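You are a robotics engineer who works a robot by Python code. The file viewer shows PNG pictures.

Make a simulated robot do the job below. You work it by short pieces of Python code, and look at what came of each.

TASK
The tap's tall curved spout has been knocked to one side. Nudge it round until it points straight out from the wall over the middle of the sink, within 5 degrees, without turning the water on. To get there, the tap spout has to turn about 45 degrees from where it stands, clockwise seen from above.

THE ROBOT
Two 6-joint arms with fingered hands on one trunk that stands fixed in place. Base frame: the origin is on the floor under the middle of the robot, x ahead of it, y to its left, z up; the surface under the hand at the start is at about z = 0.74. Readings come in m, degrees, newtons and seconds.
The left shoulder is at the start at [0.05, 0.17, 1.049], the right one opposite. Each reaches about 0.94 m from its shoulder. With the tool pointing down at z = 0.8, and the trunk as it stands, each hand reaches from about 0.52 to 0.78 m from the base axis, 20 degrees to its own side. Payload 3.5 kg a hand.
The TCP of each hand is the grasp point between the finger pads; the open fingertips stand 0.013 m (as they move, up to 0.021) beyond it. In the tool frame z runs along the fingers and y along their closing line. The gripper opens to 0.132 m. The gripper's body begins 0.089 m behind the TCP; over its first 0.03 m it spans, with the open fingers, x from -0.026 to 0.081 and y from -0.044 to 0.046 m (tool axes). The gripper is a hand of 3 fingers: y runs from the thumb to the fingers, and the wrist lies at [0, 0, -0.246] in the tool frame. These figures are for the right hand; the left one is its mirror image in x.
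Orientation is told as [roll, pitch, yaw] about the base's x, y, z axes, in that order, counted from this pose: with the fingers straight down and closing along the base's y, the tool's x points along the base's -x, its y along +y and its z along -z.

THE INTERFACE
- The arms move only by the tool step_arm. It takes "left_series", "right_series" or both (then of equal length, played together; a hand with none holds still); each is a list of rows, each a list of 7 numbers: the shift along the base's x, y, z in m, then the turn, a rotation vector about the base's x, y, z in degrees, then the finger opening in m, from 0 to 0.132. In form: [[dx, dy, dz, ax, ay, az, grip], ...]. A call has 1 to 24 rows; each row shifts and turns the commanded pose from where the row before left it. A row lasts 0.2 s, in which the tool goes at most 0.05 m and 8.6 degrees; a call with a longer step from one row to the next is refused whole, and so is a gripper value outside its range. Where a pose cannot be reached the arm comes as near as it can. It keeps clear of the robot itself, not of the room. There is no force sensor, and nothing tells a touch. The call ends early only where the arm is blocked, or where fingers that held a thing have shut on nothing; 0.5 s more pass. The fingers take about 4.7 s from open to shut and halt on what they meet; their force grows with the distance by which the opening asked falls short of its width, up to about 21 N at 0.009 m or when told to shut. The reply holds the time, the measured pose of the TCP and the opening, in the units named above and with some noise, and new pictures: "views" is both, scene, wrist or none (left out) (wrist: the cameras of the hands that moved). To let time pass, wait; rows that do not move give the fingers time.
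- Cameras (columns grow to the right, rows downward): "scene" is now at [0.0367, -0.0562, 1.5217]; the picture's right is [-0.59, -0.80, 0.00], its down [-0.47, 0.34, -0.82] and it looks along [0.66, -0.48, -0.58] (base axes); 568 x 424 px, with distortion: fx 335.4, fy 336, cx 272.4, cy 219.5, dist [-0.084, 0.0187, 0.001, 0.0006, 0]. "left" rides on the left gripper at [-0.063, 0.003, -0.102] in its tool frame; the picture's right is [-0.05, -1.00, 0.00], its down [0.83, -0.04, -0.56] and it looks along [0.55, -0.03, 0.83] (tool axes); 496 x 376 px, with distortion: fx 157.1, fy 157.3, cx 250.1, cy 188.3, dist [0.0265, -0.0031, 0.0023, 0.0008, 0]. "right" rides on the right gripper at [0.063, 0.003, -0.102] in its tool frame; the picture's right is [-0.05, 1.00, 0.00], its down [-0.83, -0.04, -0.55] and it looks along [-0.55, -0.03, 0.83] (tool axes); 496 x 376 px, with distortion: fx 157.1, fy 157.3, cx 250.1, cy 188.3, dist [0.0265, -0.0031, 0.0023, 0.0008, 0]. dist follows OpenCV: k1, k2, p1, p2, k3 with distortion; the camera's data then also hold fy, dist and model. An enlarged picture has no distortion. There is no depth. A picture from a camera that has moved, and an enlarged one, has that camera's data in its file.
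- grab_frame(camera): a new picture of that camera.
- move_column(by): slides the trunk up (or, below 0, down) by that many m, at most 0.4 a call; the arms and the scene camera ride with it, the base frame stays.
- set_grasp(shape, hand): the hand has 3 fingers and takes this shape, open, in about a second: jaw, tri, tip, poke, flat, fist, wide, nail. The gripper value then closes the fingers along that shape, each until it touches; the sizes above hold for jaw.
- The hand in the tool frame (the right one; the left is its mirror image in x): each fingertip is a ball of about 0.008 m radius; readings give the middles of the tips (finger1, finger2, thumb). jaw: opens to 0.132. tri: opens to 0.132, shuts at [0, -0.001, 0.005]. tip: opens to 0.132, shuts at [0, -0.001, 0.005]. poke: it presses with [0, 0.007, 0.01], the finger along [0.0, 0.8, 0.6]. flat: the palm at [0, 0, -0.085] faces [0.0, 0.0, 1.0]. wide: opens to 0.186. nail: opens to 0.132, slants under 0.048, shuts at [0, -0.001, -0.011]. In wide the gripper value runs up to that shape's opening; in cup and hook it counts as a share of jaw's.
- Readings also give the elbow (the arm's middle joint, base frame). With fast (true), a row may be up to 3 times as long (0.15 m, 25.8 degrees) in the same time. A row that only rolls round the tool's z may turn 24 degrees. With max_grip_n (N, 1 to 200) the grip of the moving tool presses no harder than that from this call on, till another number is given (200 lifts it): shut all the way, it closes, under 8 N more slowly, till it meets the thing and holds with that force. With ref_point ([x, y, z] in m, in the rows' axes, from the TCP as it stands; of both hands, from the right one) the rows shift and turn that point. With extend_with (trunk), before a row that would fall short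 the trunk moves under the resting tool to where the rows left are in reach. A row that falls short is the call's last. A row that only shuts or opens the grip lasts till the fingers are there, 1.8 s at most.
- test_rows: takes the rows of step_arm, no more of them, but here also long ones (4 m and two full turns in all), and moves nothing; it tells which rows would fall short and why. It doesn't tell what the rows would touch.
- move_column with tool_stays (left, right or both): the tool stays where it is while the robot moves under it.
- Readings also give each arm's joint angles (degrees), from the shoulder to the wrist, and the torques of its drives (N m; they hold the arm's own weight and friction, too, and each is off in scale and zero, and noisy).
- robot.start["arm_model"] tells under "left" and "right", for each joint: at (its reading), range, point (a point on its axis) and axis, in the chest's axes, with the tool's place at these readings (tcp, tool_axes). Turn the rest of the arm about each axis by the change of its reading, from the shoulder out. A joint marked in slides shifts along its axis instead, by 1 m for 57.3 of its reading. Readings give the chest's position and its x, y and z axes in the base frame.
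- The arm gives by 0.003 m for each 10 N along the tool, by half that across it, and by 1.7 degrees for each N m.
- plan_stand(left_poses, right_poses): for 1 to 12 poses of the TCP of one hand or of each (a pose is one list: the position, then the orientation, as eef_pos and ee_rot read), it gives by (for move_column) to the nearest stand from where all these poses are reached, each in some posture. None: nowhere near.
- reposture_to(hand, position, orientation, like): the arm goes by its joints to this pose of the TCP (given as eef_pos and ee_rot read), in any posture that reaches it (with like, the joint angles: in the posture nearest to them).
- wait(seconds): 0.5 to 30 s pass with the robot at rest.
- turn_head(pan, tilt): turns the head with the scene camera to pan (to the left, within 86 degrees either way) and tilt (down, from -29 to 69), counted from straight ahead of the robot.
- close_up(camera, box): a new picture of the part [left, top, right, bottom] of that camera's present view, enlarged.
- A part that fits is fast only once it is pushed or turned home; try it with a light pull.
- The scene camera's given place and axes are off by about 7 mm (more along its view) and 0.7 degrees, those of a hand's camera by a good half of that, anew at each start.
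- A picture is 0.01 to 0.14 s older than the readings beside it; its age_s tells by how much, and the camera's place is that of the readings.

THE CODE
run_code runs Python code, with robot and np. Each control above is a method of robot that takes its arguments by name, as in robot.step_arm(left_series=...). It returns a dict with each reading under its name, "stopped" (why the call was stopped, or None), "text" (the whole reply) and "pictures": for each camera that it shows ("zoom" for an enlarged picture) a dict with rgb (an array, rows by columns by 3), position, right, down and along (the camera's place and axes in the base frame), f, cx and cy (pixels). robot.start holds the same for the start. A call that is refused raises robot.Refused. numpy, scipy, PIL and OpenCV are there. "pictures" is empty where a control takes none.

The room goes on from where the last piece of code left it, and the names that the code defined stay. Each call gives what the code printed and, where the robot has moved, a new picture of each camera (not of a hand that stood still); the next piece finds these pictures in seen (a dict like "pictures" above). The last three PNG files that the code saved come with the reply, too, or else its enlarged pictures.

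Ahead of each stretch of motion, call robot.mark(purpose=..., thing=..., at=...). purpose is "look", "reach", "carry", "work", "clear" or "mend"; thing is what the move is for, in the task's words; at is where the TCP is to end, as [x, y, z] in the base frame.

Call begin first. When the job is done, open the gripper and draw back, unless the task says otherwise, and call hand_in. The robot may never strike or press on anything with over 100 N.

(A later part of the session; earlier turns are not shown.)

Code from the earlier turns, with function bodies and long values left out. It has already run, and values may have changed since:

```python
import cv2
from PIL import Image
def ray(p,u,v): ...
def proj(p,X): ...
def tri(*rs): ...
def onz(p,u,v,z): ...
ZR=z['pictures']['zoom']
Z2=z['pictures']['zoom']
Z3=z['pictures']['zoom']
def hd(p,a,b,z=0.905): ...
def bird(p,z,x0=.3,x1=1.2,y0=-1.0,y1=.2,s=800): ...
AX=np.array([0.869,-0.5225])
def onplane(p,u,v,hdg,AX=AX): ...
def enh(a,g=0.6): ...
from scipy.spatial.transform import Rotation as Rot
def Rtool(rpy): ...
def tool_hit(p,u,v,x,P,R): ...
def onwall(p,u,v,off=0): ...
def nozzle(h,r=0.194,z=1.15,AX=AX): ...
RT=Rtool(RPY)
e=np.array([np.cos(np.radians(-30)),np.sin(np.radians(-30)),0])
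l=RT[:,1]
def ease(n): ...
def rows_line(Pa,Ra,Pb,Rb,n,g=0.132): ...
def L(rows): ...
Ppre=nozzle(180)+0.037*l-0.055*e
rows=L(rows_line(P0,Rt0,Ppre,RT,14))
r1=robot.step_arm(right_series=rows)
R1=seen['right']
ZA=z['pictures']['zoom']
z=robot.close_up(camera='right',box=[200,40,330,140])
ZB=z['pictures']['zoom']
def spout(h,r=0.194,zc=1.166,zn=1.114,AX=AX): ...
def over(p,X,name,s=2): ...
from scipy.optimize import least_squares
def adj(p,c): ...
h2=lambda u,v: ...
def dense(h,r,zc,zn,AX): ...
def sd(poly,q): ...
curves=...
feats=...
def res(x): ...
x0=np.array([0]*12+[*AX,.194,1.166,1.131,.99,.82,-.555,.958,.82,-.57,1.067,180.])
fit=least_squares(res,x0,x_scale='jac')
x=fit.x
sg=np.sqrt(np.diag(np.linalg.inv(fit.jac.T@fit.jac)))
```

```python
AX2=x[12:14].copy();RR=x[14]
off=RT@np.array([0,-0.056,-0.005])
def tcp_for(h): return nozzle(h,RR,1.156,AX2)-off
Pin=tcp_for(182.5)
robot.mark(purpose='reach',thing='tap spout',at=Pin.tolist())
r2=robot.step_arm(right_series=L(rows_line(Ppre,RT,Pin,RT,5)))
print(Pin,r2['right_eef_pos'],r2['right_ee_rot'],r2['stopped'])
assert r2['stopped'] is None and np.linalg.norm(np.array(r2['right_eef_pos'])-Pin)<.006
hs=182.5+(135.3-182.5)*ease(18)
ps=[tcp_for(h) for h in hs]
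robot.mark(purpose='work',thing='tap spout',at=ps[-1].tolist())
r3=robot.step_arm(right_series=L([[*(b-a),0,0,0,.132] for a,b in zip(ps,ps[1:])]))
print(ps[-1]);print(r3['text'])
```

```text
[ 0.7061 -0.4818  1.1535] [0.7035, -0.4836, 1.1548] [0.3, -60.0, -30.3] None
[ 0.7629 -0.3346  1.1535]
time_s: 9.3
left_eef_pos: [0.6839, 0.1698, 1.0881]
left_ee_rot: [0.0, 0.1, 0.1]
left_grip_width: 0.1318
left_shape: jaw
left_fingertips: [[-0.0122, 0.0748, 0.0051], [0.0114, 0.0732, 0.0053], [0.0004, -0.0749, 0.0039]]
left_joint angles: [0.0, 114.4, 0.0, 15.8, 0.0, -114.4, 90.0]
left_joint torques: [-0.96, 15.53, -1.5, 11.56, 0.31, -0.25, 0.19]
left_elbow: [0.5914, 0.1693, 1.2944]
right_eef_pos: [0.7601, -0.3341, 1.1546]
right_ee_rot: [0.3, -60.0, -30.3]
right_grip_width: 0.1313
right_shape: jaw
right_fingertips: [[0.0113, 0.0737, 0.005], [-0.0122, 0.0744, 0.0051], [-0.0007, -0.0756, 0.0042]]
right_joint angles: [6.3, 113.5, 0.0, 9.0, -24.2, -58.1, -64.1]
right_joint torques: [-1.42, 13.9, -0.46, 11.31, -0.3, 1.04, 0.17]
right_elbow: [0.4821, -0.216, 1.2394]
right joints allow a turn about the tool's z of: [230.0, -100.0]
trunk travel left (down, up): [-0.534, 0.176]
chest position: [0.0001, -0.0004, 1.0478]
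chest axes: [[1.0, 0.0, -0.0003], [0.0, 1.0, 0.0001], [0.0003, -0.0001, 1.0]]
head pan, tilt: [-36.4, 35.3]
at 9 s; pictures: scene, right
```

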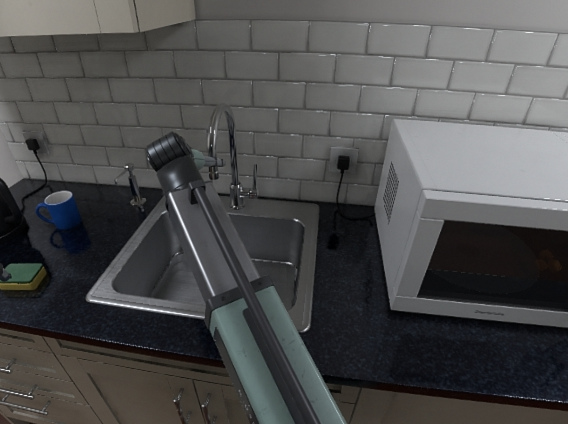

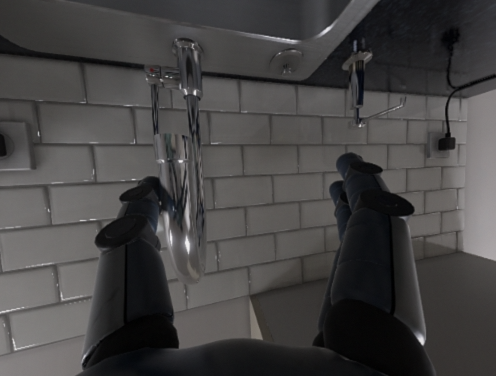

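```python
ZC=robot.close_up(camera='scene',box=[180,95,270,190])['pictures']['zoom']
ZD=robot.close_up(camera='right',box=[110,30,260,200])['pictures']['zoom']
M=spout(135,RR,x[15],1.119,AX2)
over(adj(ZC,x[:6]),M,'a.png');over(adj(ZD,x[6:12]),M,'b.png')
for h in (130,135,140):
    print(h,proj(adj(ZC,x[:6]),nozzle(h,RR,x[16],AX2))*2+.5,proj(adj(ZD,x[6:12]),nozzle(h,RR,x[16],AX2))*2+.5)
```

```text
130 [[414.6909 678.9776]] [[571.0527 589.5108]]
135 [[471.2681 684.2967]] [[464.5089 591.9759]]
140 [[529.6708 687.2721]] [[352.5361 595.4747]]
at 9 s; pictures: a.png, b.png
```

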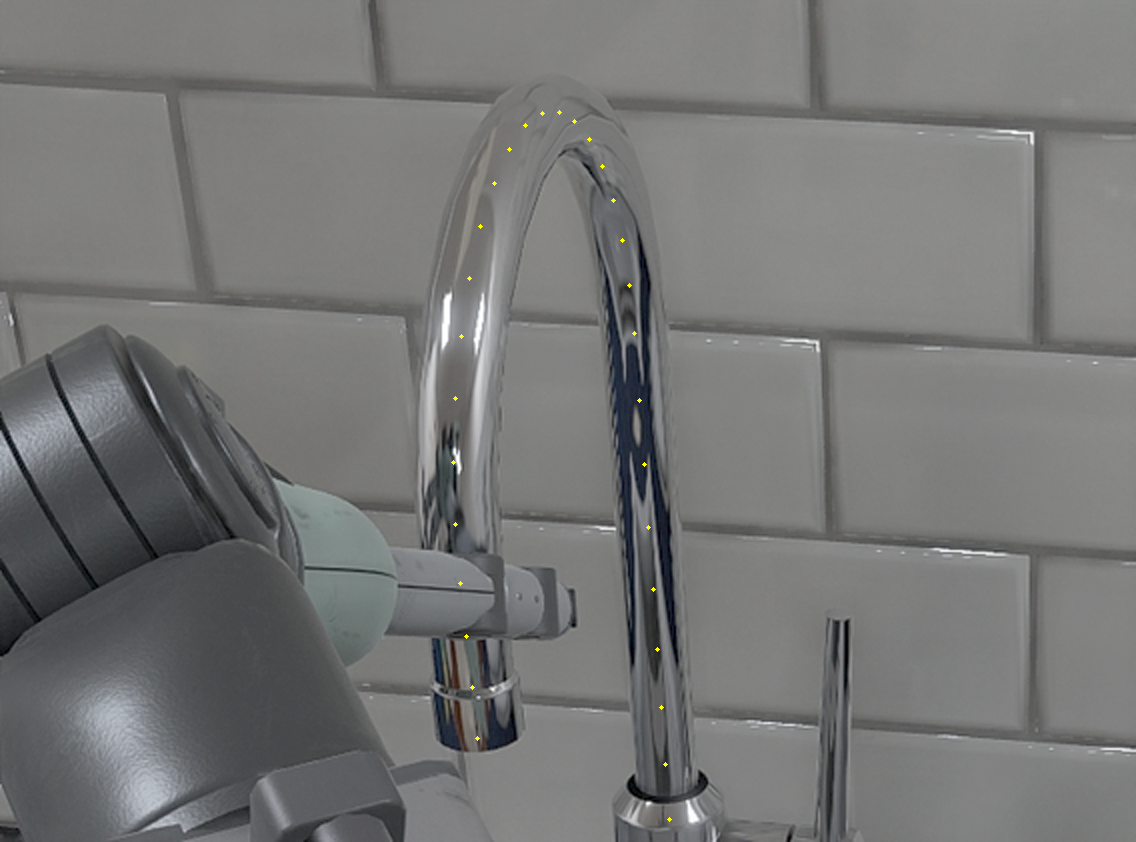

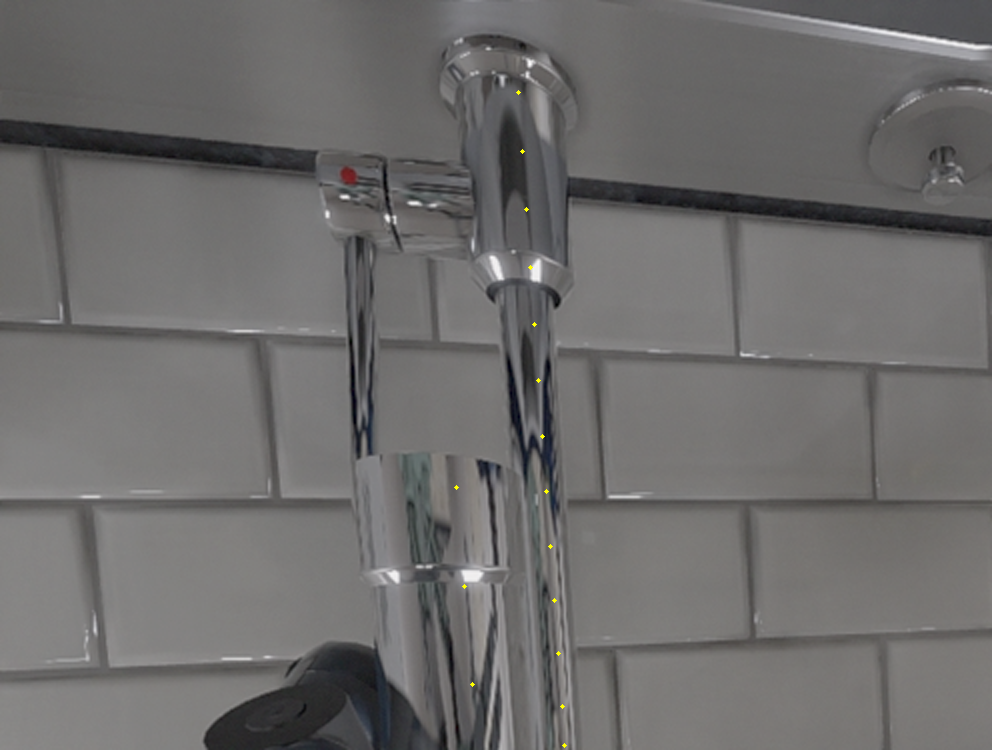

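```python
Pend=ps[-1];Pout=Pend-0.16*e-0.025*l+np.array([0,0,0.02])
rows=L(rows_line(Pend,RT,Pout,RT,9))
t=robot.test_rows(right_series=rows)['text'];print(t)
assert 'every row is in reach' in t
robot.mark(purpose='clear',thing='tap spout',at=Pout.tolist())
r4=robot.step_arm(right_series=rows)
print(r4['right_eef_pos'],r4['stopped'])
ZE=robot.close_up(camera='scene',box=[170,95,290,220])['pictures']['zoom']
ZF=robot.close_up(camera='right',box=[150,65,310,260])['pictures']['zoom']
over(adj(ZE,x[:6]),M,'a.png');over(adj(ZF,x[6:12]),M,'b.png')
for h in (130,135,140):
    print(h,proj(adj(ZE,x[:6]),nozzle(h,RR,x[16],AX2))*2+.5,proj(adj(ZF,x[6:12]),nozzle(h,RR,x[16],AX2))*2+.5)
print('lever',proj(adj(ZE,x[:6]),x[21:24])*2+.5,proj(adj(ZF,x[6:12]),x[21:24])*2+.5)
```

```text
every row is in reach
right fingertips at the last pose, as now bent (base frame): [[0.645, -0.211, 1.162], [0.656, -0.217, 1.183], [0.575, -0.343, 1.173]]
[0.6087, -0.2745, 1.1739] None
130 [[418.809  519.8132]] [[554.5422 364.4821]]
135 [[462.0039 523.8736]] [[517.8686 365.0806]]
140 [[506.5923 526.1451]] [[479.6338 366.1002]]
lever [[742.6098 470.6857]] [[382.1173 307.4779]]
at 12 s; pictures: scene, right, a.png, b.png
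```

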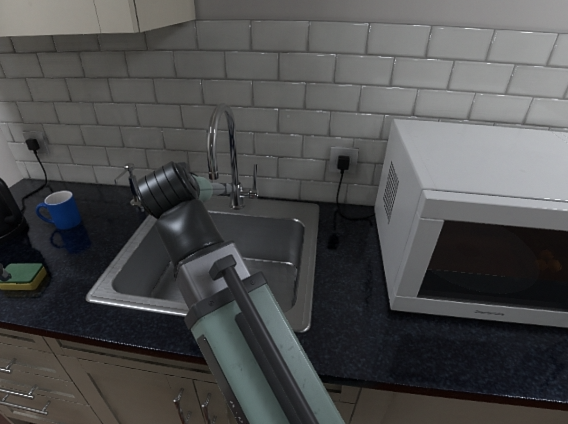

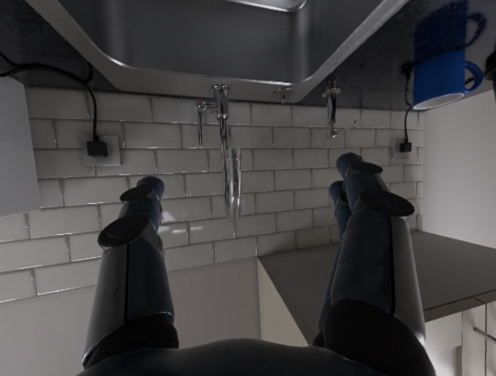

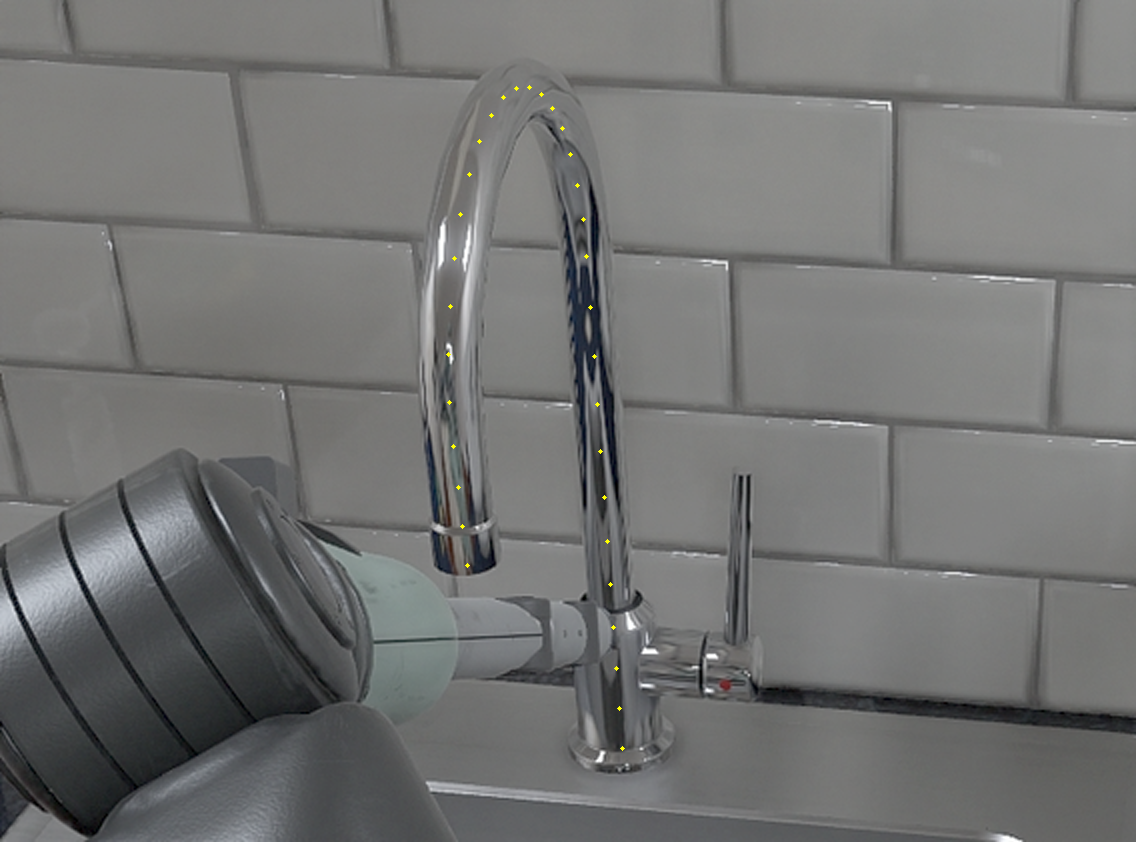

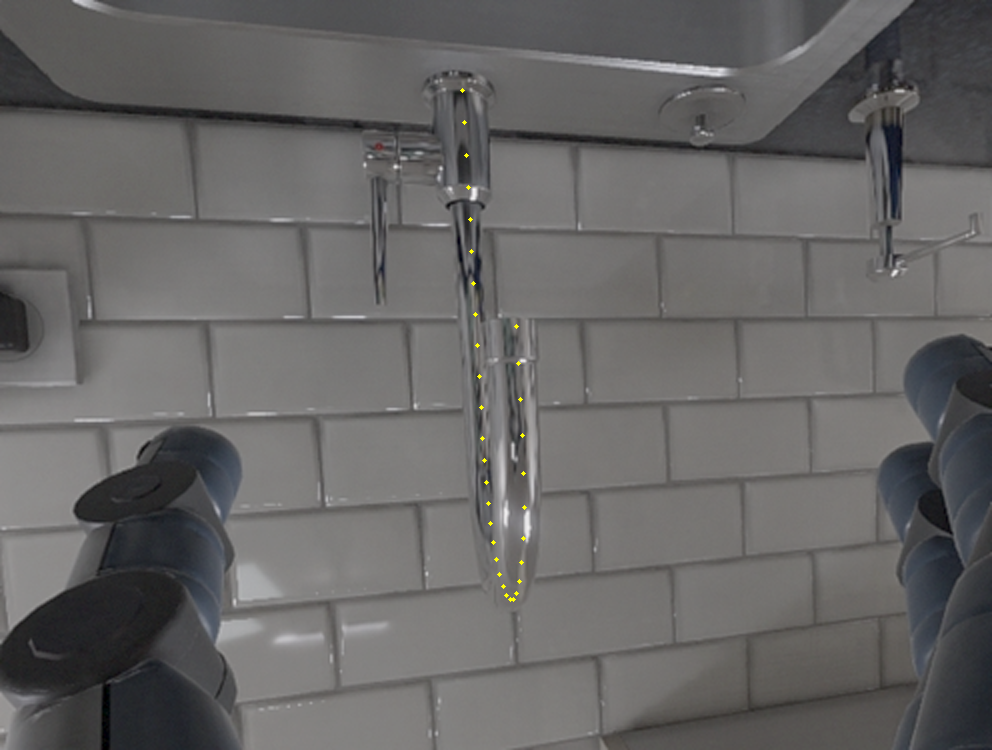

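Request:
hand_in()

```text
Handed in.
```

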